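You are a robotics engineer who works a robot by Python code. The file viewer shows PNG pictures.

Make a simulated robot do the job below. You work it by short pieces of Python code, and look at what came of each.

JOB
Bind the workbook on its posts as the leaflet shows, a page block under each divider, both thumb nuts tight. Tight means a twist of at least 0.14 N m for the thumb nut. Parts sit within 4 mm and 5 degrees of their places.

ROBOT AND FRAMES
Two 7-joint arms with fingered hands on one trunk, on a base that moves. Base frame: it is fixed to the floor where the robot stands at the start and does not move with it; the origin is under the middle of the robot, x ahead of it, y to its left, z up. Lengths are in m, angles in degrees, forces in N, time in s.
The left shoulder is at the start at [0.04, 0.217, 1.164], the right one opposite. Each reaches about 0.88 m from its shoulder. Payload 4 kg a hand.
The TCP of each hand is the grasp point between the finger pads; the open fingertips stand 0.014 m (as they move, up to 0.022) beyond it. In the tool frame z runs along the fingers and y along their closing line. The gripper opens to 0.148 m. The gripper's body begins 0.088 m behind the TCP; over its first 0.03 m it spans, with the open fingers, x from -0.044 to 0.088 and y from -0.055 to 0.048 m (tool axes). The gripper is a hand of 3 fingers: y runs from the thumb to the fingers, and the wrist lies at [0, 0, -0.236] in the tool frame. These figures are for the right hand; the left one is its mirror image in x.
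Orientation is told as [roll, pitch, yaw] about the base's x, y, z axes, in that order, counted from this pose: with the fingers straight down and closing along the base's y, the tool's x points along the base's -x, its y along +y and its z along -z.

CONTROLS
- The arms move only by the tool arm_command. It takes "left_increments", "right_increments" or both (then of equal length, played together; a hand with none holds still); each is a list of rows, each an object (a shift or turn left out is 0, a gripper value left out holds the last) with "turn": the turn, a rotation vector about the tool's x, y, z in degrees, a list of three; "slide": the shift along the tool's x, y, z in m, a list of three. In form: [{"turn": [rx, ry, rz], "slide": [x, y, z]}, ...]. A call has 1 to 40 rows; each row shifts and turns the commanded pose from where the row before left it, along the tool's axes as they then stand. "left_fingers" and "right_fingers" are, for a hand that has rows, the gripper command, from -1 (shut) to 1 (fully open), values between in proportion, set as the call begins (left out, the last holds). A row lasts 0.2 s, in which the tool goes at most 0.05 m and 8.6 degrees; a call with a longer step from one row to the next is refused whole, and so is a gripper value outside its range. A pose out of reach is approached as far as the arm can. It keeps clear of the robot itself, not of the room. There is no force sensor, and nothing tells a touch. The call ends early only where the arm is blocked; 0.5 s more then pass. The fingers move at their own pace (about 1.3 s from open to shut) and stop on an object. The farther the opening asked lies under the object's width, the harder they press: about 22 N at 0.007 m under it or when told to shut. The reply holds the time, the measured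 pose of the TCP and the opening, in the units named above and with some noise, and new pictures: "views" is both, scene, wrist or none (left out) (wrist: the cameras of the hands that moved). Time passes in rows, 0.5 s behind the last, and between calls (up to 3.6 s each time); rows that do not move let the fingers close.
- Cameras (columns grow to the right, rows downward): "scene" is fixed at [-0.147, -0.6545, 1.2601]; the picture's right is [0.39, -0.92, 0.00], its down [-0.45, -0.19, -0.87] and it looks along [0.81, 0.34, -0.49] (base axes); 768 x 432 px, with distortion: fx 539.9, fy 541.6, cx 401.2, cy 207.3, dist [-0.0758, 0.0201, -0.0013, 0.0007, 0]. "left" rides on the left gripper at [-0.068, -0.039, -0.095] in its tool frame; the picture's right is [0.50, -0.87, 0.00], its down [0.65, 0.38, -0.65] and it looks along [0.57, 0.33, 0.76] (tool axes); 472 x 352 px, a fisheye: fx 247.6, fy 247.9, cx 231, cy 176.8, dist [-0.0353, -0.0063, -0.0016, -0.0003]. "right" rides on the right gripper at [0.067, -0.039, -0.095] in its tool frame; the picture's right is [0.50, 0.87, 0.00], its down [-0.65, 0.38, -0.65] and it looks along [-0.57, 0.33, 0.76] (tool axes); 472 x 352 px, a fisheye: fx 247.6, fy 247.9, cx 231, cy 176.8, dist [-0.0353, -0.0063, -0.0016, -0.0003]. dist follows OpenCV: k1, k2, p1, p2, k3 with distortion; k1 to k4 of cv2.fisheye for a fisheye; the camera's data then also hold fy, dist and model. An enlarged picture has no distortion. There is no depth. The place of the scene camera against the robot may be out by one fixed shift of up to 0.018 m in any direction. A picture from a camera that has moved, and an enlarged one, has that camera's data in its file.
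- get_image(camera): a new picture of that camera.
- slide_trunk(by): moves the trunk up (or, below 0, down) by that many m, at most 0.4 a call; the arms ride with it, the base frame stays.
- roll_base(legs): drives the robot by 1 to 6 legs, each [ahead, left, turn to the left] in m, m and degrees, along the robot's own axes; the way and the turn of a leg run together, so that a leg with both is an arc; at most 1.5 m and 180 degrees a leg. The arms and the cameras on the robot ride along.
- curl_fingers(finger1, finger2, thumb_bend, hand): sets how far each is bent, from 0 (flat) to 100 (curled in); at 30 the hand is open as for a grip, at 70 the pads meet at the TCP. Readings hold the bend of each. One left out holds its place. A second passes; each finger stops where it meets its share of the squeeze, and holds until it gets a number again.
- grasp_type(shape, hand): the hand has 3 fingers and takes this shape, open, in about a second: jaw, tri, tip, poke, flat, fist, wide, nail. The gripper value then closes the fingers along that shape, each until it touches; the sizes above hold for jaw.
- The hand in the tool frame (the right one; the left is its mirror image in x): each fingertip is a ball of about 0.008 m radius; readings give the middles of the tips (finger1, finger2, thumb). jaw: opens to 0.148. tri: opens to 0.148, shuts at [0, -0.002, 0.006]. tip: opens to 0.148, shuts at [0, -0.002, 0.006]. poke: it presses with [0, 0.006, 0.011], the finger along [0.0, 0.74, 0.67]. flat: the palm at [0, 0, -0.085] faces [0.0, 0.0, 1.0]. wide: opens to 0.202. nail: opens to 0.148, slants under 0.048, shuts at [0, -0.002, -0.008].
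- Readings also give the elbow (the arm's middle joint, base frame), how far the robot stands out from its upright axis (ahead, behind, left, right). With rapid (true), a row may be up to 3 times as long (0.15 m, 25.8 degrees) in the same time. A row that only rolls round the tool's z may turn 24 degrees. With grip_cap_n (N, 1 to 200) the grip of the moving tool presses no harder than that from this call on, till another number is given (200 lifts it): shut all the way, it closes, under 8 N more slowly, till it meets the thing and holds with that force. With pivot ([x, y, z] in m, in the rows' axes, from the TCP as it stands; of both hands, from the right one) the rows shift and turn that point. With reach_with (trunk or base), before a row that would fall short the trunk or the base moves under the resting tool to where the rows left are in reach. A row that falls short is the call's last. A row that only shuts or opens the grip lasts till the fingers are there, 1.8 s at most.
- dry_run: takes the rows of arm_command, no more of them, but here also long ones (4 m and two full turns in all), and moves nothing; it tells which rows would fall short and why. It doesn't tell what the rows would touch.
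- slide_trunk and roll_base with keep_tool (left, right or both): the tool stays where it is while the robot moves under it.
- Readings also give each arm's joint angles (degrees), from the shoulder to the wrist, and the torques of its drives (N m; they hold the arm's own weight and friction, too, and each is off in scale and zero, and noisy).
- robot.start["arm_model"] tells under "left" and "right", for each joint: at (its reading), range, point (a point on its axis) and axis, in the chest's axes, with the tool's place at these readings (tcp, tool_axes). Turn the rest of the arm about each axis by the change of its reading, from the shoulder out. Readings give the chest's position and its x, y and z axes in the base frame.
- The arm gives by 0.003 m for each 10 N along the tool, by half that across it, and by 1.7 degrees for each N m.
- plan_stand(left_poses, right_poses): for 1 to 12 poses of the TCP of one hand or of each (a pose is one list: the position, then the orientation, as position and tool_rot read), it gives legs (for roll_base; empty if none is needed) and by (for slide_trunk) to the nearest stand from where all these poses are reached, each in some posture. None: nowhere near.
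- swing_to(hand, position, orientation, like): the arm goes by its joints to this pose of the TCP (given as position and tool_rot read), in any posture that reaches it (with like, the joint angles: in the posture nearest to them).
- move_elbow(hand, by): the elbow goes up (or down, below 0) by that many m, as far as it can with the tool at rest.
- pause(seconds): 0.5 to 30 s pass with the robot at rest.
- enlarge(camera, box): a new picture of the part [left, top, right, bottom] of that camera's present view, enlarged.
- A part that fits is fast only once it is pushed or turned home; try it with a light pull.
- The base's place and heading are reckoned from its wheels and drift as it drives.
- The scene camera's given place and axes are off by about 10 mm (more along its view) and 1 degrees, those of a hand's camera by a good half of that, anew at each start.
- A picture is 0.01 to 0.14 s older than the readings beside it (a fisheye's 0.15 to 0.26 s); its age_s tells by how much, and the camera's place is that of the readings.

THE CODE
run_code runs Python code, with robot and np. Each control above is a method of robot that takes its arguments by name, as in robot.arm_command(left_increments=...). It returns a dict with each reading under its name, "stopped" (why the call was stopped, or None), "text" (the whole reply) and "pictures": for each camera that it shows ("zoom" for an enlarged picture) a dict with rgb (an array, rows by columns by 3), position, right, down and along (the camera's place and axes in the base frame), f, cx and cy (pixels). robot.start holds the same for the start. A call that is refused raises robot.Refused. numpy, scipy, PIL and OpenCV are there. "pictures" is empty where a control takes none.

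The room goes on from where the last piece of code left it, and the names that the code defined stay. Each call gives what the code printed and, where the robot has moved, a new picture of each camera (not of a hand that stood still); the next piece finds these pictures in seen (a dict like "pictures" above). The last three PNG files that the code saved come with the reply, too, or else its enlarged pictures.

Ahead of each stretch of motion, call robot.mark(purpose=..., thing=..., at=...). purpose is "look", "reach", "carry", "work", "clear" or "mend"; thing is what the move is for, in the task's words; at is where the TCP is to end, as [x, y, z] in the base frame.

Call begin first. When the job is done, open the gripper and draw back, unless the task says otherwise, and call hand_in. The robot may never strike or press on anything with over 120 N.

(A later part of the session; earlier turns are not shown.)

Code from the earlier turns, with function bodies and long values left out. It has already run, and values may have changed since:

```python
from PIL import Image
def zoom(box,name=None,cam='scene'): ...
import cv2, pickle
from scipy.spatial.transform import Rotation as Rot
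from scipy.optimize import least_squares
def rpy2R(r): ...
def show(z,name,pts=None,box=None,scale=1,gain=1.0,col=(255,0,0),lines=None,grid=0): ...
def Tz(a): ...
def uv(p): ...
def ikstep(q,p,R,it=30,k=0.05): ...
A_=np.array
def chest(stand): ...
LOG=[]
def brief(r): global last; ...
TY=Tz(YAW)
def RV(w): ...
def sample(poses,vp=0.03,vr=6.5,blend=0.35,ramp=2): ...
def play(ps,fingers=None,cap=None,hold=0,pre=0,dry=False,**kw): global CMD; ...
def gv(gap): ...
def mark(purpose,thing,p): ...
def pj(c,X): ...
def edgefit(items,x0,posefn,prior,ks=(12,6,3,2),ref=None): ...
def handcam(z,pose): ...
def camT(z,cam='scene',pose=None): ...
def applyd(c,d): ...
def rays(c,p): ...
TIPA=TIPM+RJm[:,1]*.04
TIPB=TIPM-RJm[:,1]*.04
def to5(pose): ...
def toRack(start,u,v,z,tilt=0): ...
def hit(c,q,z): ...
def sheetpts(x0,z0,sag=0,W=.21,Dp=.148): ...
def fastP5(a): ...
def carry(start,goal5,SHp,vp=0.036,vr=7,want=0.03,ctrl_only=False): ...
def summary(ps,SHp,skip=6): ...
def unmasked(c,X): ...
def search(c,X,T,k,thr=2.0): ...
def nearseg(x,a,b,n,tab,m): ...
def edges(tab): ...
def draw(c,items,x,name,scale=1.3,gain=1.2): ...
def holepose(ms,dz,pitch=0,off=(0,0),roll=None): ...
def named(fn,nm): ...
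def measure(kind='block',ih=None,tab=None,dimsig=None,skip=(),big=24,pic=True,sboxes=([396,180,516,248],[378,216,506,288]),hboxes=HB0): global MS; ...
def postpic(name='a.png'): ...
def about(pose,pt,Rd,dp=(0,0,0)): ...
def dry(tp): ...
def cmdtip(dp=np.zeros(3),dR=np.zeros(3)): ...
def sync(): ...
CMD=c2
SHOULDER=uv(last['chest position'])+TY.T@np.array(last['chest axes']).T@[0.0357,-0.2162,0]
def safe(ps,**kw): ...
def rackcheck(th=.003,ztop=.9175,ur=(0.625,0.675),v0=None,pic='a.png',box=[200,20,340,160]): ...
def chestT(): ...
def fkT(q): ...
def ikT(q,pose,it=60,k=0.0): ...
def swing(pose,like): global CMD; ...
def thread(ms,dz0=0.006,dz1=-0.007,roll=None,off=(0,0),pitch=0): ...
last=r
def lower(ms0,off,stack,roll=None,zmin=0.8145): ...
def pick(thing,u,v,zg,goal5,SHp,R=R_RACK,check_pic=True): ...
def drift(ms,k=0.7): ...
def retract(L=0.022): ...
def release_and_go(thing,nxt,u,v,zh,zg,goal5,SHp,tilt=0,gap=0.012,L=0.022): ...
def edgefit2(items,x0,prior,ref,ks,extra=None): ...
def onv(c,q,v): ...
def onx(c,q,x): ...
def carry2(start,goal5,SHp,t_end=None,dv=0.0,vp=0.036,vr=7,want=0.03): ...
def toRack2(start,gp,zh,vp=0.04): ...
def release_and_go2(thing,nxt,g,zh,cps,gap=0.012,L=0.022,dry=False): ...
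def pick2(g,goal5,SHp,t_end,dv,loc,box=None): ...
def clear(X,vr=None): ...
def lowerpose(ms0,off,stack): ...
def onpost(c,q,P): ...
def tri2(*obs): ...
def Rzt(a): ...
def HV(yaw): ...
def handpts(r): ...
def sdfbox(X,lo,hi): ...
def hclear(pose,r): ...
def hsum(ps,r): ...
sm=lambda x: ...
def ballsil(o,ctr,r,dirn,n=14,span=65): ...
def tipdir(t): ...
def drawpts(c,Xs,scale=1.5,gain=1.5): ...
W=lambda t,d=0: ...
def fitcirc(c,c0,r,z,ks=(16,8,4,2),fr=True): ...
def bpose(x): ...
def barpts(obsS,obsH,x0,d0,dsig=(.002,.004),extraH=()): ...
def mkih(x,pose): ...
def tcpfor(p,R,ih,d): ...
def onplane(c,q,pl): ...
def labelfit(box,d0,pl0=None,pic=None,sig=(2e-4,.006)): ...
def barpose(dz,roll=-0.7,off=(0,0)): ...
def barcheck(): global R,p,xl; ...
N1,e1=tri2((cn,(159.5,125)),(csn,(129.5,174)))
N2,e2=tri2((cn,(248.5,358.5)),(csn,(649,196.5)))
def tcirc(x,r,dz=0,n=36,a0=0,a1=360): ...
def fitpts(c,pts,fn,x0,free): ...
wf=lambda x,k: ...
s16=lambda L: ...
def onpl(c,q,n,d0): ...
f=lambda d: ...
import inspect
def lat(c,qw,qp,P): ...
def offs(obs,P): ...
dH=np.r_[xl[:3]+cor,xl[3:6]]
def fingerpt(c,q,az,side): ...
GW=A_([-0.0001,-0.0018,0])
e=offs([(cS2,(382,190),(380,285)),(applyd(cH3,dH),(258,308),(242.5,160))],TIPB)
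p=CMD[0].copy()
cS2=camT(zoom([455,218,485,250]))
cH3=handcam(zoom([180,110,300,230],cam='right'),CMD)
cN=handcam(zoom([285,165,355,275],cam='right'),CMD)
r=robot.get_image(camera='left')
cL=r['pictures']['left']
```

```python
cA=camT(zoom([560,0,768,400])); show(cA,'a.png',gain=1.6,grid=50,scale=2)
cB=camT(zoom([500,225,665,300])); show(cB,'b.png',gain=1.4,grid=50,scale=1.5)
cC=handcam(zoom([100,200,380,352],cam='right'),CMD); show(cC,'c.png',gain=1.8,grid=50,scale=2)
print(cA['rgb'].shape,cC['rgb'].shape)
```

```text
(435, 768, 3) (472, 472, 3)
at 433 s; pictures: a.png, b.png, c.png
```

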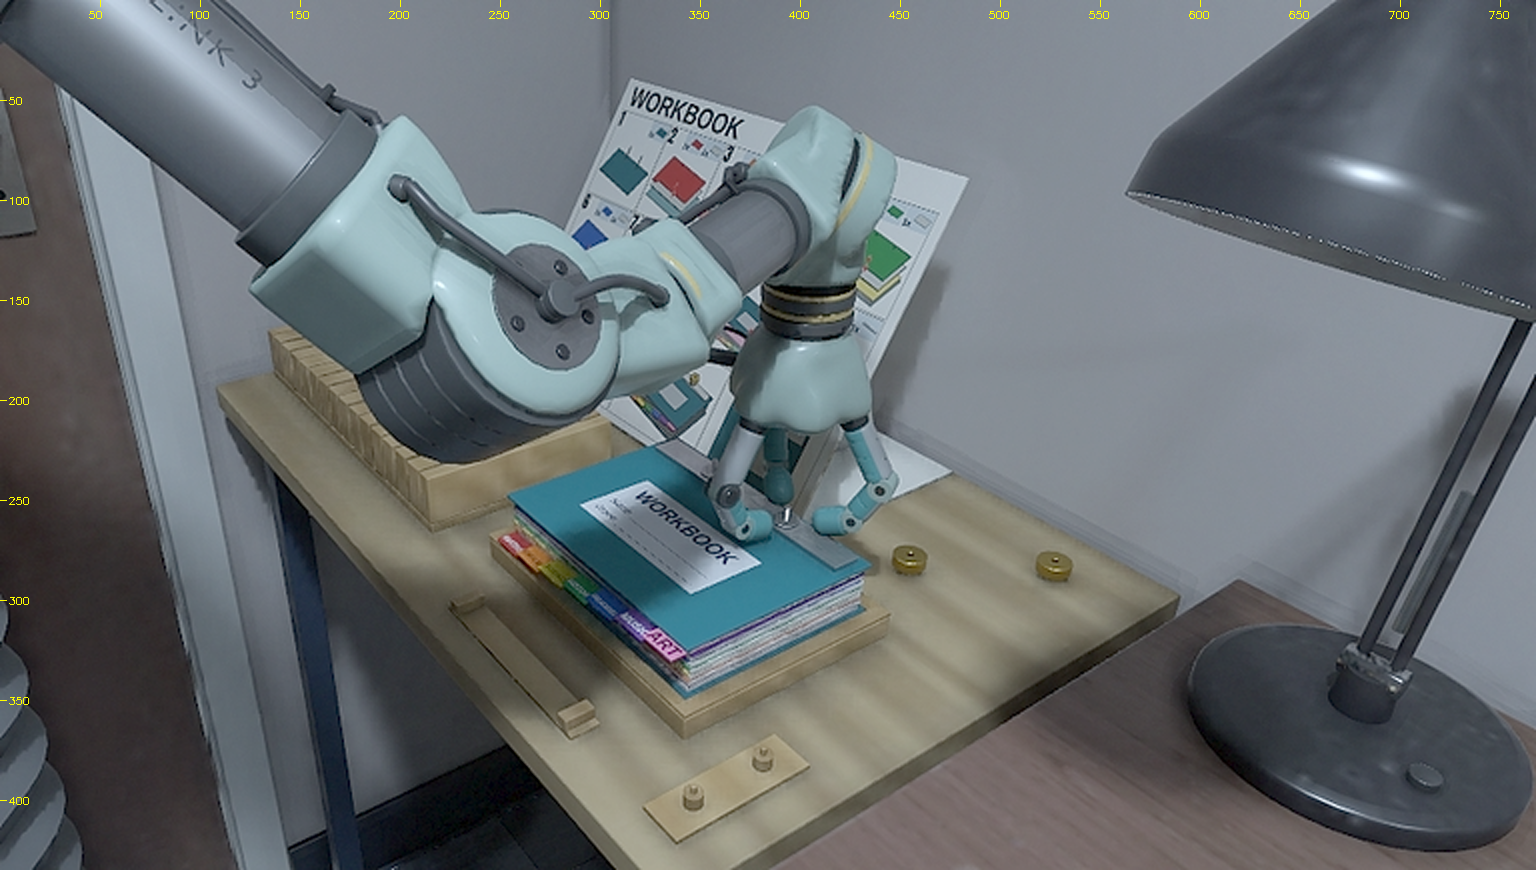

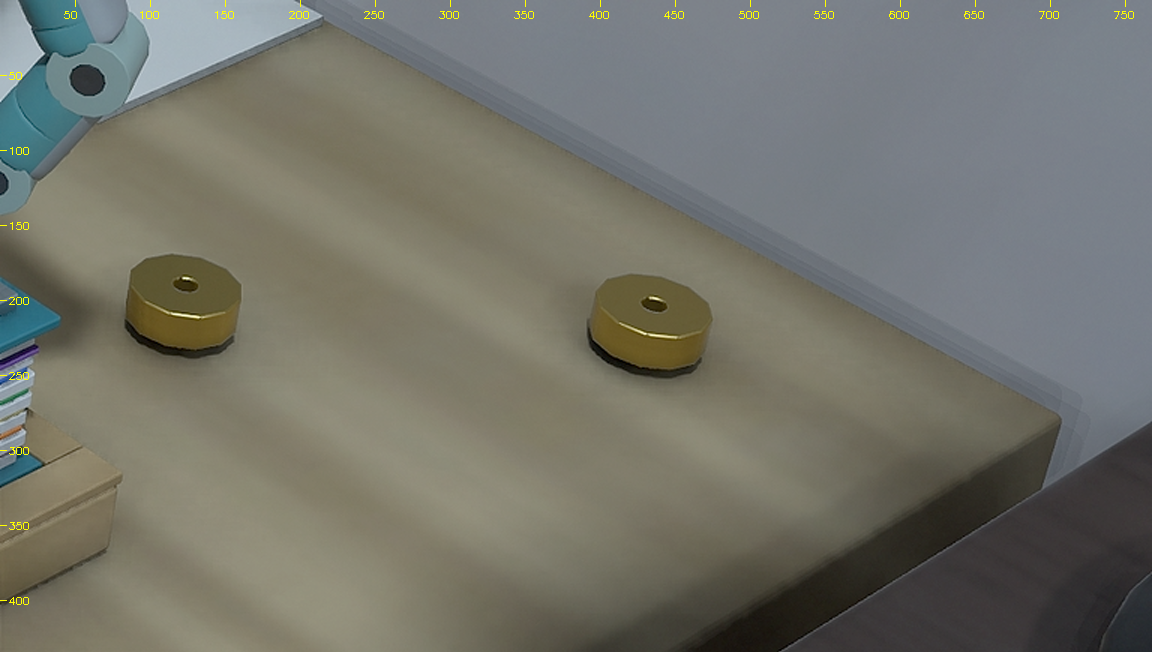

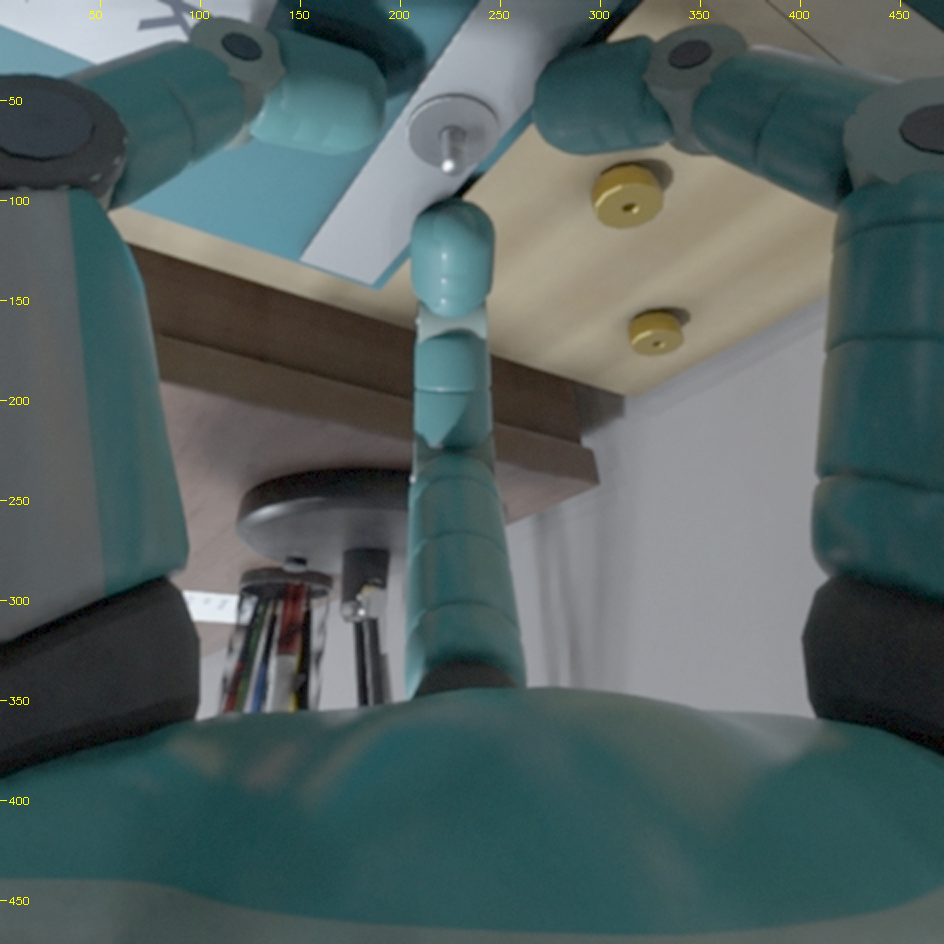

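```python
print('f',cA['f'],'lamp base',hit(cA,(680,352),0.82),'table corner',hit(cB,(707,279),0.760),hit(cB,(215,15),0.760),'desk corner',hit(cA,(619,290),0.80))
cCd=applyd(cC,dH)
print('table corner tri',tri2((cB,(707,279)),(cCd,(312,198))),'desk corner tri',tri2((cA,(619,290)),(cCd,(299,242))),'lamp knob',tri2((cA,(712,387)),(cCd,(148,283))))
cNd=applyd(cN,dH)
print('N1',tri2((cB,(124,189)),(cNd,(199,153))),'N2',tri2((cB,(436,202)),(cNd,(245,377))))
# shadows of the nuts
for nm,pts,Nn in (('N1',[(270,100),(262,85),(235,70),(210,73),(262,122)],N1),('N2',[(299,332),(292,320),(268,315),(290,347)],N2)):
    X=A_([hit(cNd,q,0.760) for q in pts]); s=least_squares(lambda c:np.linalg.norm(X[:,:2]-c,axis=1)-0.0128,Nn[:2]+[0,0.005]); d=np.r_[Nn[:2]-s.x,0.0112]; print(nm,'to light',d/np.linalg.norm(d),s.fun.round(4))
for q in ((564,97),(690,135)):
    d=rays(cA,A_([q],float))[0]
    print(q,[np.round(cA['o']+d*t,3).tolist() for t in (0.4,0.45,0.5,0.55,0.6,0.65,0.7)])
```

```text
f 566.1 lamp base [ 0.8274 -0.4754  0.82  ] table corner [ 0.9255 -0.3208  0.76  ] [ 0.9253 -0.1069  0.76  ] desk corner [ 0.9162 -0.3591  0.8   ]
table corner tri (array([ 0.9233, -0.3216,  0.7599]), [0.0014, 0.0014]) desk corner tri (array([ 0.9207, -0.3574,  0.7977]), [0.0005, 0.0005]) lamp knob (array([ 0.7964, -0.5214,  0.822 ]), [0.0001, 0.0001])
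N1 (array([ 0.788 , -0.1823,  0.7719]), [0.0001, 0.0001]) N2 (array([ 0.871 , -0.2494,  0.7722]), [0.0001, 0.0001])
N1 to light [-0.2419 -0.3243  0.9145] [-0.     -0.0005  0.0004  0.      0.0004]
N2 to light [-0.2581 -0.3339  0.9066] [-0.0002  0.0001  0.0001  0.0002]
(564, 97) [[0.544, -0.434, 1.147], [0.586, -0.409, 1.134], [0.628, -0.385, 1.121], [0.67, -0.36, 1.109], [0.711, -0.336, 1.096], [0.753, -0.311, 1.083], [0.795, -0.287, 1.07]]
(690, 135) [[0.573, -0.501, 1.136], [0.618, -0.485, 1.122], [0.663, -0.469, 1.108], [0.708, -0.453, 1.094], [0.753, -0.437, 1.08], [0.799, -0.421, 1.066], [0.844, -0.405, 1.052]]
at 433 s; pictures: none, as the robot has not moved
```

```python
def topdown(c,z,u0,u1,v0,v1,s=0.001):
    U,V=np.meshgrid(np.arange(u1,u0,-s),np.arange(v1,v0,-s),indexing='ij'); X=np.dstack([U,V,U*0+z]); q=pj(c,X).astype(np.float32)
    return cv2.remap(c['rgb'],q[...,0],q[...,1],cv2.INTER_LINEAR)
t1=topdown(cA,0.76,0.5,0.95,-0.6,-0.1); t2=topdown(cA,0.80,0.5,0.95,-0.6,-0.1)
im=np.hstack([np.clip(t1*1.6,0,255),np.clip(t2*2.4,0,255)]).astype(np.uint8); show(im,'a.png',scale=1.5,grid=50)
```

```text
at 433 s; pictures: a.png
```

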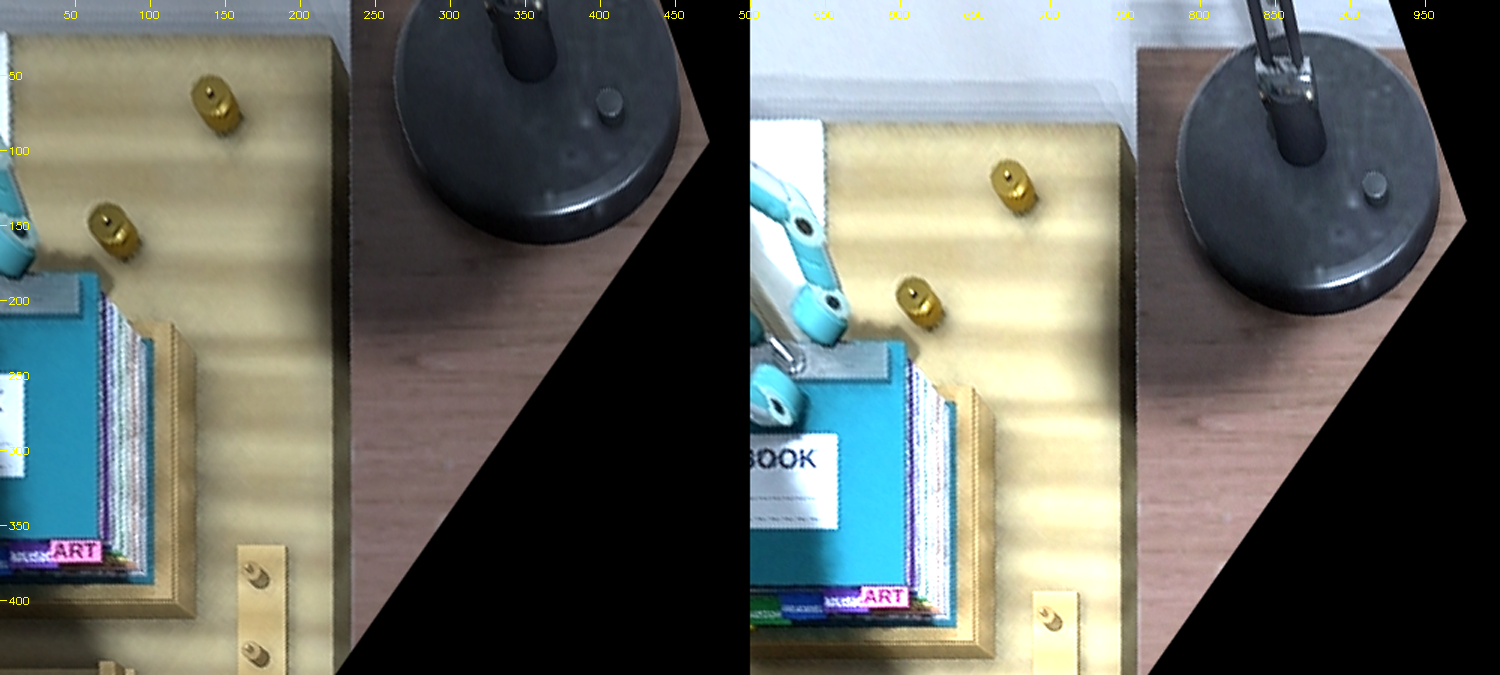

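```python
def trackq(q,stand,poses,k=0.0):
    o,Rc=chest(stand); out=[]
    for p,R in poses:
        q,e,pts=ikstep(q,Rc.T@(p-o),Rc.T@R,it=12,k=k); out.append((q.copy(),e,o+pts@Rc.T))
    return out
st0=(0.011,0.012,48.4,1.32)
print(chest(st0)[0],chestT()[0])
qa=A_([-19.2,30.4,45.5,86.2,72.4,-114.0,-41.0])
pp=sample([(A_([0.581,-0.273,0.781]),HV(-93)),(A_([0.581,-0.275,0.872]),HV(-95)),(A_([0.686,-0.153,0.876]),HV(-180)),(A_([0.686,-0.153,0.838]),HV(-180))])
for k in (0,0.02,0.1): print(k,np.round(trackq(qa,st0,pp,k)[-1][0],1))
print('real [3.4, 41.7, 25.0, 76.5, 77.8, -122.4, 62.8]')
SC=cA['o']; SHADE=A_([0.69,-0.47,1.13])
def segd(a,b,c,d,n=25):
    t=np.linspace(0,1,n)[:,None]; A=a+(b-a)*t; B=c+(d-c)*t; return np.linalg.norm(A[:,None]-B[None],axis=2).min()
def report(q,e,pts,tg,nm):
    sh,el,wr=pts[1],pts[3],pts[5]
    los=min(segd(sh,el,SC,tg),segd(el,wr,SC,tg))
    print(' ',nm,'q',np.round(q).astype(int).tolist(),'e %.4f'%e,'elbow',np.round(el,2),'d %.3f'%np.linalg.norm(wr-sh),'los %.2f'%los,'shade %.2f'%min(segd(sh,el,SHADE,SHADE),segd(el,wr,SHADE,SHADE)))
q0=A_(last['right_joint angles'])
for fw,dz in ((0.11,0),(0.19,0),(0.21,0),(0.16,-0.07)):
    st=(0.011+fw,0.012,48.4,1.32+dz); print(fw,dz)
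    o_=A_([fw,0,dz]); q=q0; cur=(CMD[0]+o_,CMD[1])
    for nm,p,y in (('N1',N1+[0,0,0.004],-60),('A',TIPA+[0,0,0.01],50),('N2',N2+[0,0,0.004],-60),('B',TIPB+[0,0,0.01],50)):
        mid=[(A_([cur[0][0],cur[0][1],0.88]),cur[1]),(A_([p[0],p[1],0.88]),HV(y)),(p,HV(y))]
        res=trackq(q,st,sample([cur]+mid),0.0); q=res[-1][0]; report(*res[-1],p,nm); cur=(p,HV(y))
```

```text
[0.0163 0.018  1.32  ] [0.015  0.0124 1.3195]
0 [   3.8   40.8   25.8   76.    76.6 -122.5   61.8]
0.02 [  -1.8   52.5   10.2   76.    85.6 -106.5   64.9]
0.1 [ -2.7  62.3  -4.6  76.   91.7 -92.1  65.3]
real [3.4, 41.7, 25.0, 76.5, 77.8, -122.4, 62.8]
0.11 0
  N1 q [1, 40, 24, 65, 68, -105, -72] e 0.0000 elbow [ 0.52 -0.24  1.05] d 0.576 los 0.15 shade 0.28
  A q [-5, 35, 17, 104, 86, -134, -138] e 0.0000 elbow [ 0.47 -0.24  1.02] d 0.450 los 0.06 shade 0.33
  N2 q [29, 51, 17, 16, 56, -81, -106] e 0.0123 elbow [ 0.63 -0.18  1.16] d 0.645 los 0.20 shade 0.27
  B q [-14, 34, 31, 103, 86, -132, -150] e 0.0000 elbow [ 0.44 -0.28  1.03] d 0.452 los 0.09 shade 0.30
0.19 0
  N1 q [-10, 30, 34, 87, 69, -117, -63] e 0.0000 elbow [ 0.52 -0.25  1.01] d 0.511 los 0.12 shade 0.28
  A q [-11, 20, 25, 119, 91, -154, -127] e 0.0000 elbow [ 0.47 -0.22  0.98] d 0.385 los 0.07 shade 0.35
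  N2 q [2, 38, 40, 59, 60, -106, -87] e 0.0000 elbow [ 0.6  -0.23  1.05] d 0.592 los 0.17 shade 0.25
  B q [-13, 14, 44, 119, 92, -161, -143] e 0.0000 elbow [ 0.44 -0.21  0.97] d 0.388 los 0.11 shade 0.32
0.21 0
  N1 q [-12, 27, 36, 91, 69, -119, -62] e 0.0000 elbow [ 0.52 -0.25  1.01] d 0.496 los 0.12 shade 0.28
  A q [-12, 16, 26, 123, 93, -160, -125] e 0.0000 elbow [ 0.47 -0.21  0.98] d 0.370 los 0.07 shade 0.36
  N2 q [-1, 35, 43, 65, 61, -111, -84] e 0.0000 elbow [ 0.59 -0.24  1.03] d 0.576 los 0.16 shade 0.25
  B q [-14, 11, 45, 122, 94, -164, -141] e 0.0000 elbow [ 0.44 -0.21  0.97] d 0.372 los 0.12 shade 0.32
0.16 -0.07
  N1 q [5, 24, 50, 91, 72, -148, -60] e 0.0000 elbow [ 0.52 -0.18  0.93] d 0.498 los 0.14 shade 0.32
  A q [-9, 37, 20, 122, 118, -164, -102] e 0.0000 elbow [ 0.52 -0.26  0.97] d 0.371 los 0.01 shade 0.31
  N2 q [5, 45, 37, 62, 71, -118, -78] e 0.0000 elbow [ 0.59 -0.25  1.01] d 0.584 los 0.15 shade 0.25
  B q [-19, 34, 37, 122, 118, -164, -116] e 0.0000 elbow [ 0.48 -0.3   0.97] d 0.374 los 0.04 shade 0.29
at 433 s; pictures: none, as the robot has not moved
```

```python
qA=A_([11.7,37.8,14.4,74.9,73.3,-120.2,68.7]); report(qA,0,fkT(qA)[2],TIPA,'A before')
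for fw in (0.075,0.09):
    st=(0.011+fw,0.006,48.4,1.32); print(fw)
    o_=A_([fw,0,0]); q=q0; cur=(CMD[0]+o_,CMD[1])
    for nm,p,y in (('N1',N1+[0,0,0.004],-60),('A',TIPA+[0,0,0.01],50),('B',TIPB+[0,0,0.01],50)):
        mid=[(A_([cur[0][0],cur[0][1],0.88]),cur[1]),(A_([p[0],p[1],0.88]),HV(y)),(p,HV(y))]
        res=trackq(q,st,sample([cur]+mid),0.0); q=res[-1][0]; report(*res[-1],p,nm); cur=(p,HV(y))
        print('    elbow px',np.round(pj(cA,res[-1][2][[3,5]])).tolist(),'target px',np.round(pj(cA,p)), 'elbow r px',round(0.075*566/np.linalg.norm(res[-1][2][3]-SC)))
print(np.round(pj(cA,fkT(q0)[2][[3,5]])))
for y in (-60,-90,-120,-180):
    print(y,hclear((N1+[-0.003,-0.002,0.004],HV(y)),0.03))
```

```text
A before q [12, 38, 14, 75, 73, -120, 69] e 0.0000 elbow [ 0.43 -0.19  1.05] d 0.550 los 0.13 shade 0.37
0.075
  N1 q [10, 44, 17, 53, 67, -99, -78] e 0.0000 elbow [ 0.52 -0.22  1.07] d 0.604 los 0.17 shade 0.28
    elbow px [[330.0, 124.0], [479.0, 123.0]] target px [455. 274.] elbow r px 78
  A q [-1, 39, 13, 96, 85, -128, -142] e 0.0000 elbow [ 0.47 -0.24  1.04] d 0.480 los 0.07 shade 0.33
    elbow px [[300.0, 172.0], [366.0, 63.0]] target px [357. 224.] elbow r px 83
  B q [-10, 40, 26, 96, 85, -126, -153] e 0.0000 elbow [ 0.44 -0.28  1.05] d 0.481 los 0.09 shade 0.29
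    elbow px [[300.0, 191.0], [409.0, 77.0]] target px [394. 247.] elbow r px 91
0.09
  N1 q [6, 42, 20, 59, 68, -102, -75] e 0.0000 elbow [ 0.52 -0.23  1.06] d 0.592 los 0.16 shade 0.28
    elbow px [[335.0, 137.0], [479.0, 123.0]] target px [455. 274.] elbow r px 79
  A q [-3, 37, 14, 99, 85, -130, -140] e 0.0000 elbow [ 0.47 -0.24  1.03] d 0.467 los 0.06 shade 0.33
    elbow px [[303.0, 180.0], [366.0, 63.0]] target px [357. 224.] elbow r px 83
  B q [-12, 37, 28, 99, 85, -129, -151] e 0.0000 elbow [ 0.44 -0.28  1.04] d 0.468 los 0.09 shade 0.29
    elbow px [[300.0, 200.0], [409.0, 77.0]] target px [394. 247.] elbow r px 90
[[242. 171.]
 [410.  92.]]
-60 {'table': -0.003, 'jig': 0.019, 'book': 0.015, 'tabs': 0.16, 'leaf': 0.006, 'desk': 0.11}
-90 {'table': -0.003, 'jig': 0.024, 'book': 0.023, 'tabs': 0.147, 'leaf': 0.015, 'desk': 0.113}
-120 {'table': -0.003, 'jig': 0.039, 'book': 0.032, 'tabs': 0.136, 'leaf': 0.006, 'desk': 0.121}
-180 {'table': -0.003, 'jig': 0.019, 'book': 0.015, 'tabs': 0.16, 'leaf': 0.006, 'desk': 0.121}
at 433 s; pictures: none, as the robot has not moved
```

```python
LH=uv(last['left_position'])-[0.011,0.012,0]; LE=uv(last['left_elbow'])-[0.011,0.012,0]
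LT=(uv(last['left_position'])+A_(last['left_fingertips'])@(TY.T@rpy2R(last['left_tool_rot'])).T)-[0.011,0.012,0]
for fw,dh in ((0.065,12),(0.06,20)):
    print(fw,dh,'left hand',np.round(Tz(dh)@LH+[0.011+fw,0.012,0],3),'tips v',np.round((LT@Tz(dh).T)[:,1]+0.012,3),'elbow',np.round(Tz(dh)@LE+[0.011+fw,0.012,0],3))
    q=q0; cur=(CMD[0]+[0,0,0.05],CMD[1])
    for s in np.linspace(0,1,10): q=trackq(q,(0.011+fw*s,0.006,48.4+dh*s,1.32),[cur])[0][0]
    st=(0.011+fw,0.006,48.4+dh,1.32)
    for f2,nm,p,y in ((0,'N1',N1+[0,0,0.004],-90),(0,'A',TIPA+[0,0,0.01],50),(0.09,'N2',N2+[0,0,0.004],-60),(0,'B',TIPB+[0,0,0.01],50),(0,'A',TIPA+[0,0,0.01],50)):
        if f2: st=(st[0]+f2,)+st[1:]; cur=(cur[0]+[f2,0,0],cur[1])
        mid=[(A_([cur[0][0],cur[0][1],0.88]),cur[1]),(A_([p[0],p[1],0.88]),HV(y)),(p,HV(y))]
        res=trackq(q,st,sample([cur]+mid),0.0); q=res[-1][0]; report(*res[-1],p,nm); cur=(p,HV(y))
        print('    elbow px',np.round(pj(cA,res[-1][2][[3,5]])).tolist(),'target px',np.round(pj(cA,p)), 'elbow r px',round(0.075*566/np.linalg.norm(res[-1][2][3]-SC)))
print(np.round(LT[:,1]+0.012,3))
```

```text
0.065 12 left hand [0.102 0.324 1.256] tips v [0.405 0.283 0.283] elbow [-0.129  0.302  1.652]
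  N1 q [-6, 44, 42, 53, 66, -100, -53] e 0.0000 elbow [ 0.52 -0.2   1.07] d 0.604 los 0.18 shade 0.30
    elbow px [[312.0, 120.0], [479.0, 123.0]] target px [455. 274.] elbow r px 76
  A q [-15, 35, 37, 98, 85, -131, -147] e 0.0000 elbow [ 0.45 -0.22  1.03] d 0.471 los 0.09 shade 0.35
    elbow px [[269.0, 175.0], [366.0, 63.0]] target px [357. 224.] elbow r px 81
  N2 q [-9, 45, 51, 47, 64, -97, -94] e 0.0000 elbow [ 0.6  -0.22  1.08] d 0.615 los 0.19 shade 0.25
    elbow px [[394.0, 101.0], [563.0, 125.0]] target px [528. 277.] elbow r px 71
  B q [-27, 20, 52, 114, 88, -139, -151] e 0.0000 elbow [ 0.44 -0.25  1.01] d 0.406 los 0.10 shade 0.31
    elbow px [[273.0, 216.0], [409.0, 77.0]] target px [394. 247.] elbow r px 85
  A q [-22, 23, 39, 116, 88, -141, -136] e 0.0000 elbow [ 0.47 -0.23  1.01] d 0.397 los 0.07 shade 0.34
    elbow px [[290.0, 202.0], [366.0, 63.0]] target px [357. 224.] elbow r px 79
0.06 20 left hand [0.054 0.325 1.256] tips v [0.405 0.274 0.294] elbow [-0.172  0.271  1.652]
  N1 q [-16, 43, 55, 51, 67, -98, -57] e 0.0000 elbow [ 0.52 -0.18  1.08] d 0.608 los 0.19 shade 0.30
    elbow px [[303.0, 110.0], [479.0, 123.0]] target px [455. 274.] elbow r px 74
  A q [-24, 31, 49, 99, 85, -129, -151] e 0.0000 elbow [ 0.45 -0.2   1.04] d 0.470 los 0.11 shade 0.36
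    elbow px [[256.0, 168.0], [366.0, 63.0]] target px [357. 224.] elbow r px 80
  N2 q [-19, 44, 65, 42, 64, -94, -99] e 0.0000 elbow [ 0.61 -0.2   1.09] d 0.623 los 0.20 shade 0.26
    elbow px [[386.0, 87.0], [563.0, 125.0]] target px [528. 277.] elbow r px 70
  B q [-32, 15, 64, 113, 87, -136, -157] e 0.0000 elbow [ 0.43 -0.23  1.02] d 0.412 los 0.12 shade 0.31
    elbow px [[256.0, 204.0], [409.0, 77.0]] target px [394. 247.] elbow r px 84
  A q [-28, 19, 51, 117, 88, -139, -141] e 0.0000 elbow [ 0.46 -0.21  1.01] d 0.396 los 0.08 shade 0.35
    elbow px [[273.0, 194.0], [366.0, 63.0]] target px [357. 224.] elbow r px 79
[0.391 0.286 0.257]
at 433 s; pictures: none, as the robot has not moved
```

```python
ps=sample([CMD,(CMD[0]+[0,0,0.035],HV(-175)),(A_([0.70,-0.172,0.89]),HV(-140))],vp=0.028,vr=8,blend=0.35)
mark('clear','washer',[0.70,-0.172,0.89])
safe(ps)
print(hclear(CMD,0.082))
mark('reach','thumb nut',[0.785,-0.184,0.776])
r=robot.grasp_type(shape='tri',hand='right'); brief(r)
r=robot.roll_base(legs=[[0.024,-0.068,20]],keep_tool='right'); brief(r); print(r['text'][:600])
print(uv(np.r_[last['robot x, y, heading'][:2],0]),last['robot x, y, heading'],uv(last['left_position']))
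CMD=sync(); SHOULDER=fkT(A_(last['right_joint angles']))[2][1]; print(CMD,SHOULDER)
```

```text
t 434.8 stopped None uvz [ 0.6997 -0.1737  0.8898] z-axis [-0.003 -0.002 -1.   ] x-axis [-0.64   0.768  0.   ] gap 0.0344 
  q [2.2, 48.3, 25.5, 78.9, 88.4, -128.9, 29.2] tau [6.62, 18.64, 3.91, 3.16, -0.05, 0.1, -0.11] chest [0.0193, 0.0025, 1.3194]
  rows 8 meas-cmd mm [-0.3 -1.7 -0.2] deg [-0.13  0.15 -0.2 ]
{'table': 0.112, 'jig': 0.093, 'book': 0.055, 'tabs': 0.095, 'leaf': 0.077, 'desk': 0.153}
t 435.7 stopped None uvz [ 0.6996 -0.1736  0.8895] z-axis [-0.003 -0.002 -1.   ] x-axis [-0.639  0.769  0.   ] gap 0.1435 
  q [2.2, 48.3, 25.5, 78.9, 88.4, -128.8, 29.3] tau [5.86, 17.47, 3.77, 3.86, 0.02, 0.08, -0.07] chest [0.0193, 0.0025, 1.3194]
t 439.4 stopped None uvz [ 0.7005 -0.1759  0.8901] z-axis [-0.002  0.    -1.   ] x-axis [-0.643  0.766  0.002] gap 0.1478 
  q [-36.9, 33.1, 63.3, 100.4, 96.6, -131.0, 35.1] tau [-5.7, 13.83, 4.61, 3.57, 0.07, 0.06, -0.03] chest [0.0711, -0.0468, 1.3199]
t: 439.4
left_position: [0.2164, 0.2282, 1.2554]
left_tool_rot: [0.1, 0.1, 36.8]
left_finger_gap: 0.1477
left_shape: jaw
left_bend: [30.0, 30.0, 30.0]
left_fingertips: [[-0.0706, 0.0407, 0.0061], [0.0707, 0.0412, 0.0055], [0.0001, -0.0824, 0.0059]]
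left_joint angles: [165.0, 19.4, -140.8, 135.6, 162.7, -57.8, 164.6]
left_joint torques: [7.86, -1.44, 3.27, -4.1, 0.05, -0.02, -0.04]
left_elbow: [-0.0031, 0.299, 1.6538]
right_position: [0.5054, -0.516, 0.8901]
right_tool_rot: [-0.1, 0.1, -81.5]
right_finger_gap: 0.1478
right_shape: tri
right_bend: [30.0, 30.0, 30.0]
right_fingertips: [[0.0697, 0.
[ 0.0805 -0.0052  0.    ] [0.0659, -0.0465, 36.9] [0.0653 0.3076 1.2554]
cmd-meas mm [ 0.08  1.51 -0.8 ] deg [-0.04  0.   -0.15] res 0.001027986796475644
(array([ 0.7006, -0.1744,  0.8893]), array([[-0.6408,  0.7677, -0.0025],
       [ 0.7677,  0.6408, -0.0005],
       [ 0.0012, -0.0023, -1.    ]])) [ 0.2993 -0.0491  1.3206]
at 439 s; pictures: scene, right, left
```

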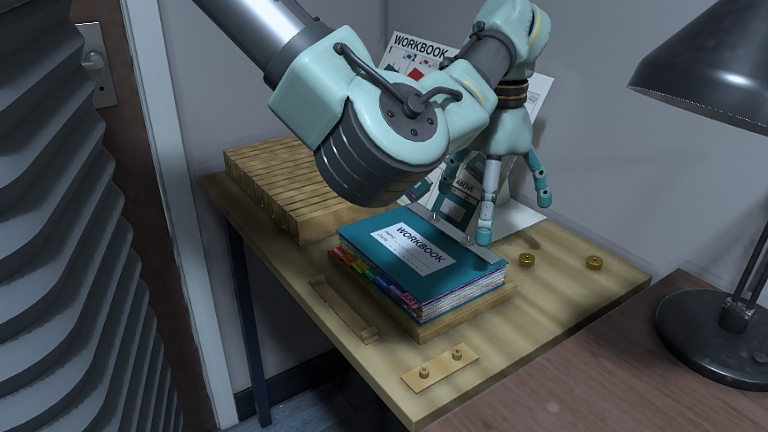

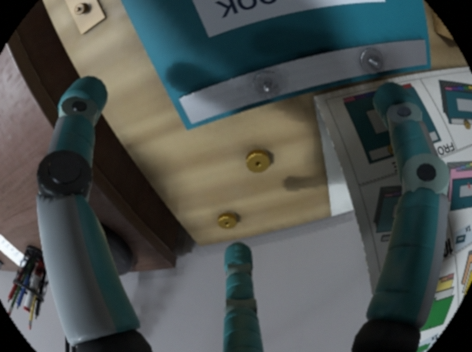

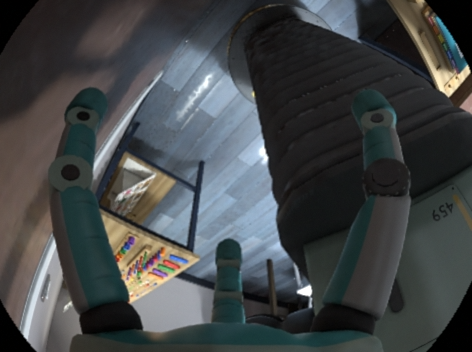

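```python
cP=handcam(zoom([200,30,400,240],cam='right'),CMD); show(cP,'a.png',gain=1.7,grid=25,scale=2.5)
K=[TIPA+[0,0,0.0005],TIPB+[0,0,0.0005],A_([0.788,-0.1823,0.7719]),A_([0.871,-0.2494,0.7722])]
print(pj(cP,A_(K)).round(1))
```

```text
[[361.  128.2]
 [131.6 208.4]
 [106.9 325.7]
 [ 57.9 419.3]]
at 439 s; pictures: a.png
```

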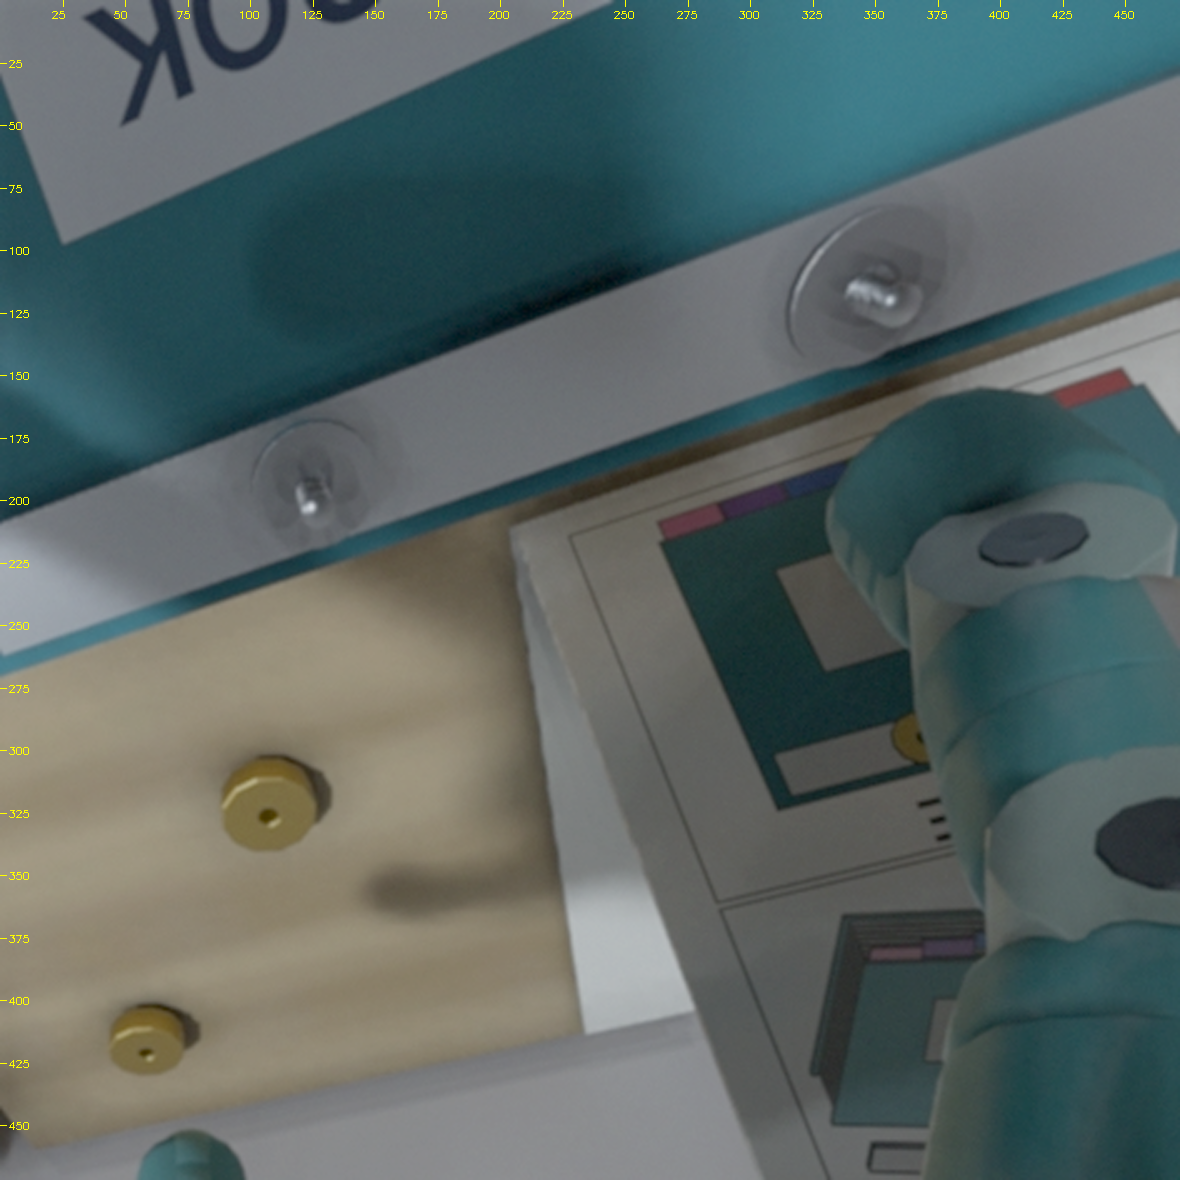

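```python
Q=A_([(361,123),(126,204),(107.5,326.5),(58.3,420.8)])
s=least_squares(lambda d:np.r_[((pj(applyd(cP,d),A_(K))-Q)/0.8).ravel(),(d-dH)/A_([.005,.005,.001,.004,.004,.01])],dH,x_scale=.001); dN=s.x
print(np.round(1000*dN[:3],1),np.round(np.degrees(dN[3:]),2),s.fun.round(1))
N1=A_([0.788,-0.1823,0.7719]); N2=A_([0.871,-0.2494,0.7722])
def gripat(pose,d,g=GW):
    c=pose[0]+pose[1]@A_([0.067,-0.039,-0.095]); X=pose[0]+pose[1]@g
    return c+d[:3]+RV(d[3:6])@(X-c)
y=-90
t=N1.copy(); t[2]=0.776; t=t-(gripat((t,HV(y)),dN)-t); print('tcp',t)
ps=sample([CMD,(A_([t[0]-0.02,t[1]-0.008,0.885]),HV(-100)),(A_([t[0],t[1]-0.002,0.85]),HV(y)),(A_([t[0],t[1],0.797]),HV(y))],vp=0.02,vr=6,blend=0.35)
print(np.round([p[0] for p in ps],3).tolist())
for i,p in enumerate(ps): print(i,hclear(p,max(0.03,0.082-0.0114*max(0,i-0.5))))
play(ps,dry=True)
```

```text
[ 3.2  2.  -0.8] [-0.13  0.43 -0.44] [-0.6 -1.4  2.   1.9 -1.7 -0.6 -0.7  0.  -0.   0.2 -0.2 -1.5  0.9 -1.1]
tcp [ 0.7851 -0.1818  0.7774]
[[0.704, -0.175, 0.889], [0.71, -0.177, 0.889], [0.719, -0.179, 0.888], [0.728, -0.181, 0.887], [0.737, -0.183, 0.887], [0.746, -0.185, 0.886], [0.755, -0.187, 0.885], [0.764, -0.188, 0.881], [0.774, -0.187, 0.869], [0.782, -0.185, 0.853], [0.785, -0.183, 0.834], [0.785, -0.183, 0.816], [0.785, -0.182, 0.803], [0.785, -0.182, 0.797]]
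0 {'table': 0.111, 'jig': 0.092, 'book': 0.054, 'tabs': 0.099, 'leaf': 0.077, 'desk': 0.148}
1 {'table': 0.111, 'jig': 0.092, 'book': 0.054, 'tabs': 0.11, 'leaf': 0.072, 'desk': 0.147}
2 {'table': 0.11, 'jig': 0.091, 'book': 0.053, 'tabs': 0.128, 'leaf': 0.065, 'desk': 0.148}
3 {'table': 0.109, 'jig': 0.091, 'book': 0.053, 'tabs': 0.146, 'leaf': 0.06, 'desk': 0.151}
4 {'table': 0.109, 'jig': 0.09, 'book': 0.053, 'tabs': 0.16, 'leaf': 0.055, 'desk': 0.155}
5 {'table': 0.108, 'jig': 0.09, 'book': 0.056, 'tabs': 0.172, 'leaf': 0.052, 'desk': 0.161}
6 {'table': 0.107, 'jig': 0.089, 'book': 0.057, 'tabs': 0.177, 'leaf': 0.047, 'desk': 0.158}
7 {'table': 0.103, 'jig': 0.087, 'book': 0.058, 'tabs': 0.181, 'leaf': 0.042, 'desk': 0.154}
8 {'table': 0.091, 'jig': 0.078, 'book': 0.055, 'tabs': 0.181, 'leaf': 0.036, 'desk': 0.148}
9 {'table': 0.075, 'jig': 0.067, 'book': 0.051, 'tabs': 0.179, 'leaf': 0.03, 'desk': 0.14}
10 {'table': 0.056, 'jig': 0.053, 'book': 0.044, 'tabs': 0.174, 'leaf': 0.023, 'desk': 0.131}
11 {'table': 0.038, 'jig': 0.041, 'book': 0.036, 'tabs': 0.163, 'leaf': 0.019, 'desk': 0.124}
12 {'table': 0.025, 'jig': 0.035, 'book': 0.028, 'tabs': 0.157, 'leaf': 0.016, 'desk': 0.12}
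13 {'table': 0.019, 'jig': 0.033, 'book': 0.025, 'tabs': 0.154, 'leaf': 0.015, 'desk': 0.118}
14 rows: every row is in reach
right fingertips at the last pose, as now bent (base frame): [[0.536, -0.494, 0.791], [0.656, -0.568, 0.791], [0.531, -0.636, 0.791]]
at 439 s; pictures: scene
```

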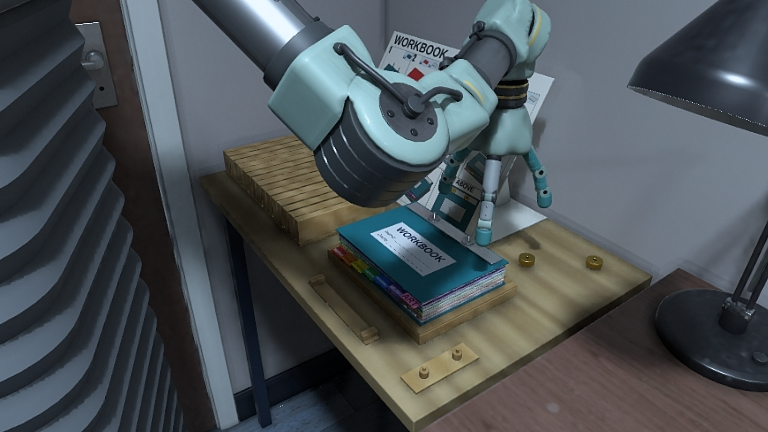

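```python
play(ps,fingers=gv(0.042),cap=12,hold=2)
print(last['right_fingertips'])
cS=camT(zoom([500,225,560,275])); show(cS,'a.png',gain=1.4,grid=25,scale=1.5)
cH=handcam(zoom([180,100,300,240],cam='right'),CMD); show(cH,'b.png',gain=1.6,grid=25,scale=1.5)
```

```text
t 442.7 stopped None uvz [ 0.784  -0.1833  0.7997] z-axis [ 0.003 -0.    -1.   ] x-axis [-1.     0.002 -0.003] gap 0.0425 
  q [-19.1, 39.1, 58.4, 64.7, 71.0, -108.4, -47.0] tau [-1.31, 18.41, 3.35, 3.46, 0.12, 0.09, -0.1] chest [0.0706, -0.0478, 1.3216]
  rows 16 meas-cmd mm [-1.1 -1.5  2.7] deg [-0.  -0.2 -0.1]
[[0.0236, 0.0143, 0.0052], [-0.0248, 0.0153, 0.0058], [0.0001, -0.0292, 0.0064]]
at 443 s; pictures: scene, right, a.png, b.png
```

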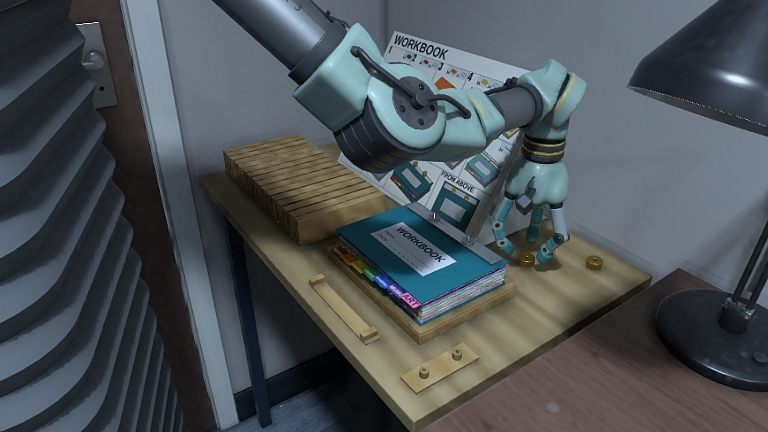

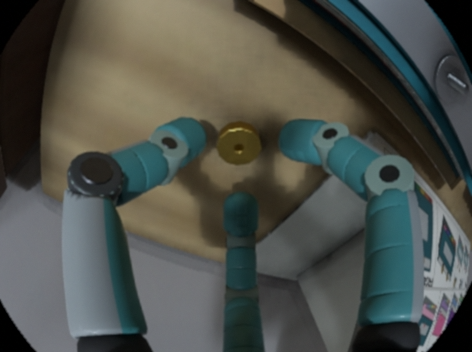

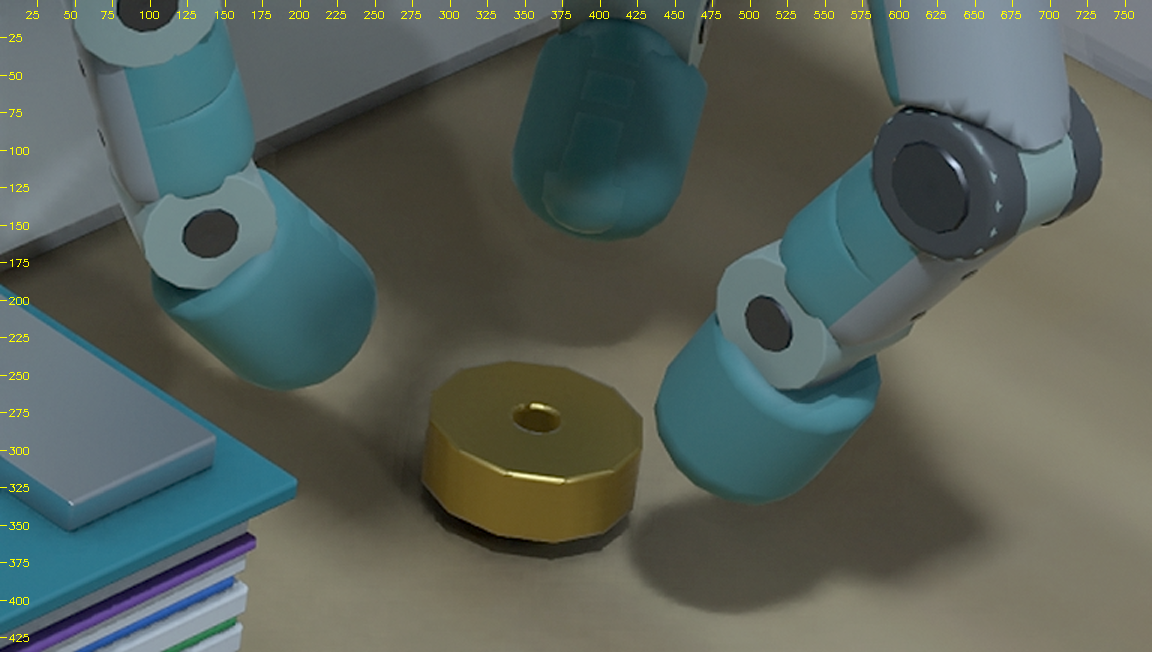

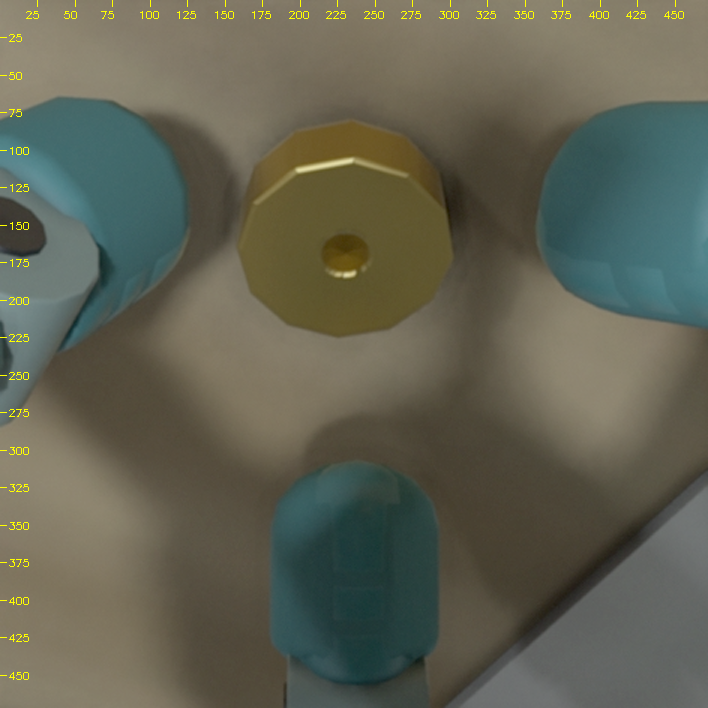

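```python
def poly(x,R,dz=0,m=3):
    "x: centre, tilt u, tilt v, phase"
    a=x[5]+np.radians(30)*np.arange(13); V=np.c_[R*np.cos(a),R*np.sin(a),0*a+dz]; Rm_=Rot.from_rotvec([x[3],x[4],0]).as_matrix()
    X=[];T=[]
    for i in range(12):
        for t in np.linspace(0.25,0.75,m): X.append(V[i]+(V[i+1]-V[i])*t); T.append((V[i+1]-V[i])/np.linalg.norm(V[i+1]-V[i]))
    return x[:3]+A_(X)@Rm_.T,A_(T)@Rm_.T
vS=[(340,241),(369,244),(399,256),(421,274),(429,294),(419,312),(398,320),(368,320),(335,314),(305,301),(288,281),(289,267),(310,247)]
X=A_([hit(cS,q,N1[2]) for q in vS]); h=hit(cS,(357.5,278),N1[2]); print(h,np.round(np.degrees(np.arctan2(*(X-h)[:,1::-1].T))),np.round(1000*np.linalg.norm(X-h,axis=1),1))
vH=[(236,106),(199,113),(170,136),(159,166),(168,195),(192,216),(227,224),(260,218),(288,199),(302,172),(297,141),(272,116)]
for z in (0.768,0.770,0.772):
    X=A_([hit(cH,q,z) for q in vH]); h=X.mean(0); print(z,h,np.round(np.degrees(np.arctan2(*(X-h)[:,1::-1].T))%30),np.round(1000*np.linalg.norm(X-h,axis=1).mean(),2))
```

```text
[ 0.788  -0.1822  0.7719] [  58.   33.    3.  -28.  -58.  -86. -107. -129. -155.  179.  150.  129.   88.] [12.  11.9 11.6 12.  12.9 13.8 13.9 13.3 13.2 13.3 12.9 12.3 11.9]
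0.768 [ 0.7894 -0.1815  0.768 ] [27. 26. 27. 27. 27. 27. 28. 27. 28. 27. 27. 28.] 13.12
0.77 [ 0.7882 -0.1823  0.77  ] [27. 26. 27. 27. 27. 27. 28. 27. 28. 27. 27. 28.] 12.9
0.772 [ 0.7871 -0.1831  0.772 ] [27. 26. 27. 27. 27. 27. 28. 27. 28. 27. 27. 28.] 12.68
at 443 s; pictures: none, as the robot has not moved
```

```python
cS['mask']=False; cH['mask']=False
fS=lambda x:poly(np.r_[x[:2],N1[2],0,0,x[3]],x[2])
xs,sd,st=edgefit([(cS,fS,0.5)],[0.7875,-0.1828,0.0128,np.radians(27)],None,A_([.01,.01,.001,.2]),ks=(6,3,2)); print(xs,sd,st)
RN=xs[2]
fH=lambda x:poly(np.r_[x[:3],0,0,x[3]],RN)
xh,sd,st=edgefit([(cH,fH,0.5)],[0.788,-0.1825,0.7705,np.radians(27)],None,A_([.01,.01,.01,.2]),ks=(6,3,2)); print(xh,sd,st)
Image.fromarray(drawpts(cS,[fS(xs)[0],poly(np.r_[xs[:2],N1[2],0,0,xs[3]],RN,-0.009)[0]])).save('a.png')
Image.fromarray(drawpts(cH,[fH(xh)[0],poly(np.r_[xh[:3],0,0,xh[3]],RN,-0.009)[0]])).save('b.png')
# finger balls in the scene picture
tp=CMD[0]+(A_(last['right_fingertips'])+GW)@CMD[1].T
print(pj(cS,tp+(np.r_[xs[:2],N1[2]]-xh[:3])).round())
```

```text
[ 0.7878 -0.1824  0.0128  0.5219] [0.0001 0.0001 0.     0.029 ] [(23, 0.07, 0.29)]
[ 0.7867 -0.1835  0.7728  0.4698] [0.0001 0.0001 0.0002 0.0143] [(28, 0.02, 0.05)]
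[[215. 199.]
 [396. 117.]
 [490. 276.]]
at 443 s; pictures: a.png, b.png
```

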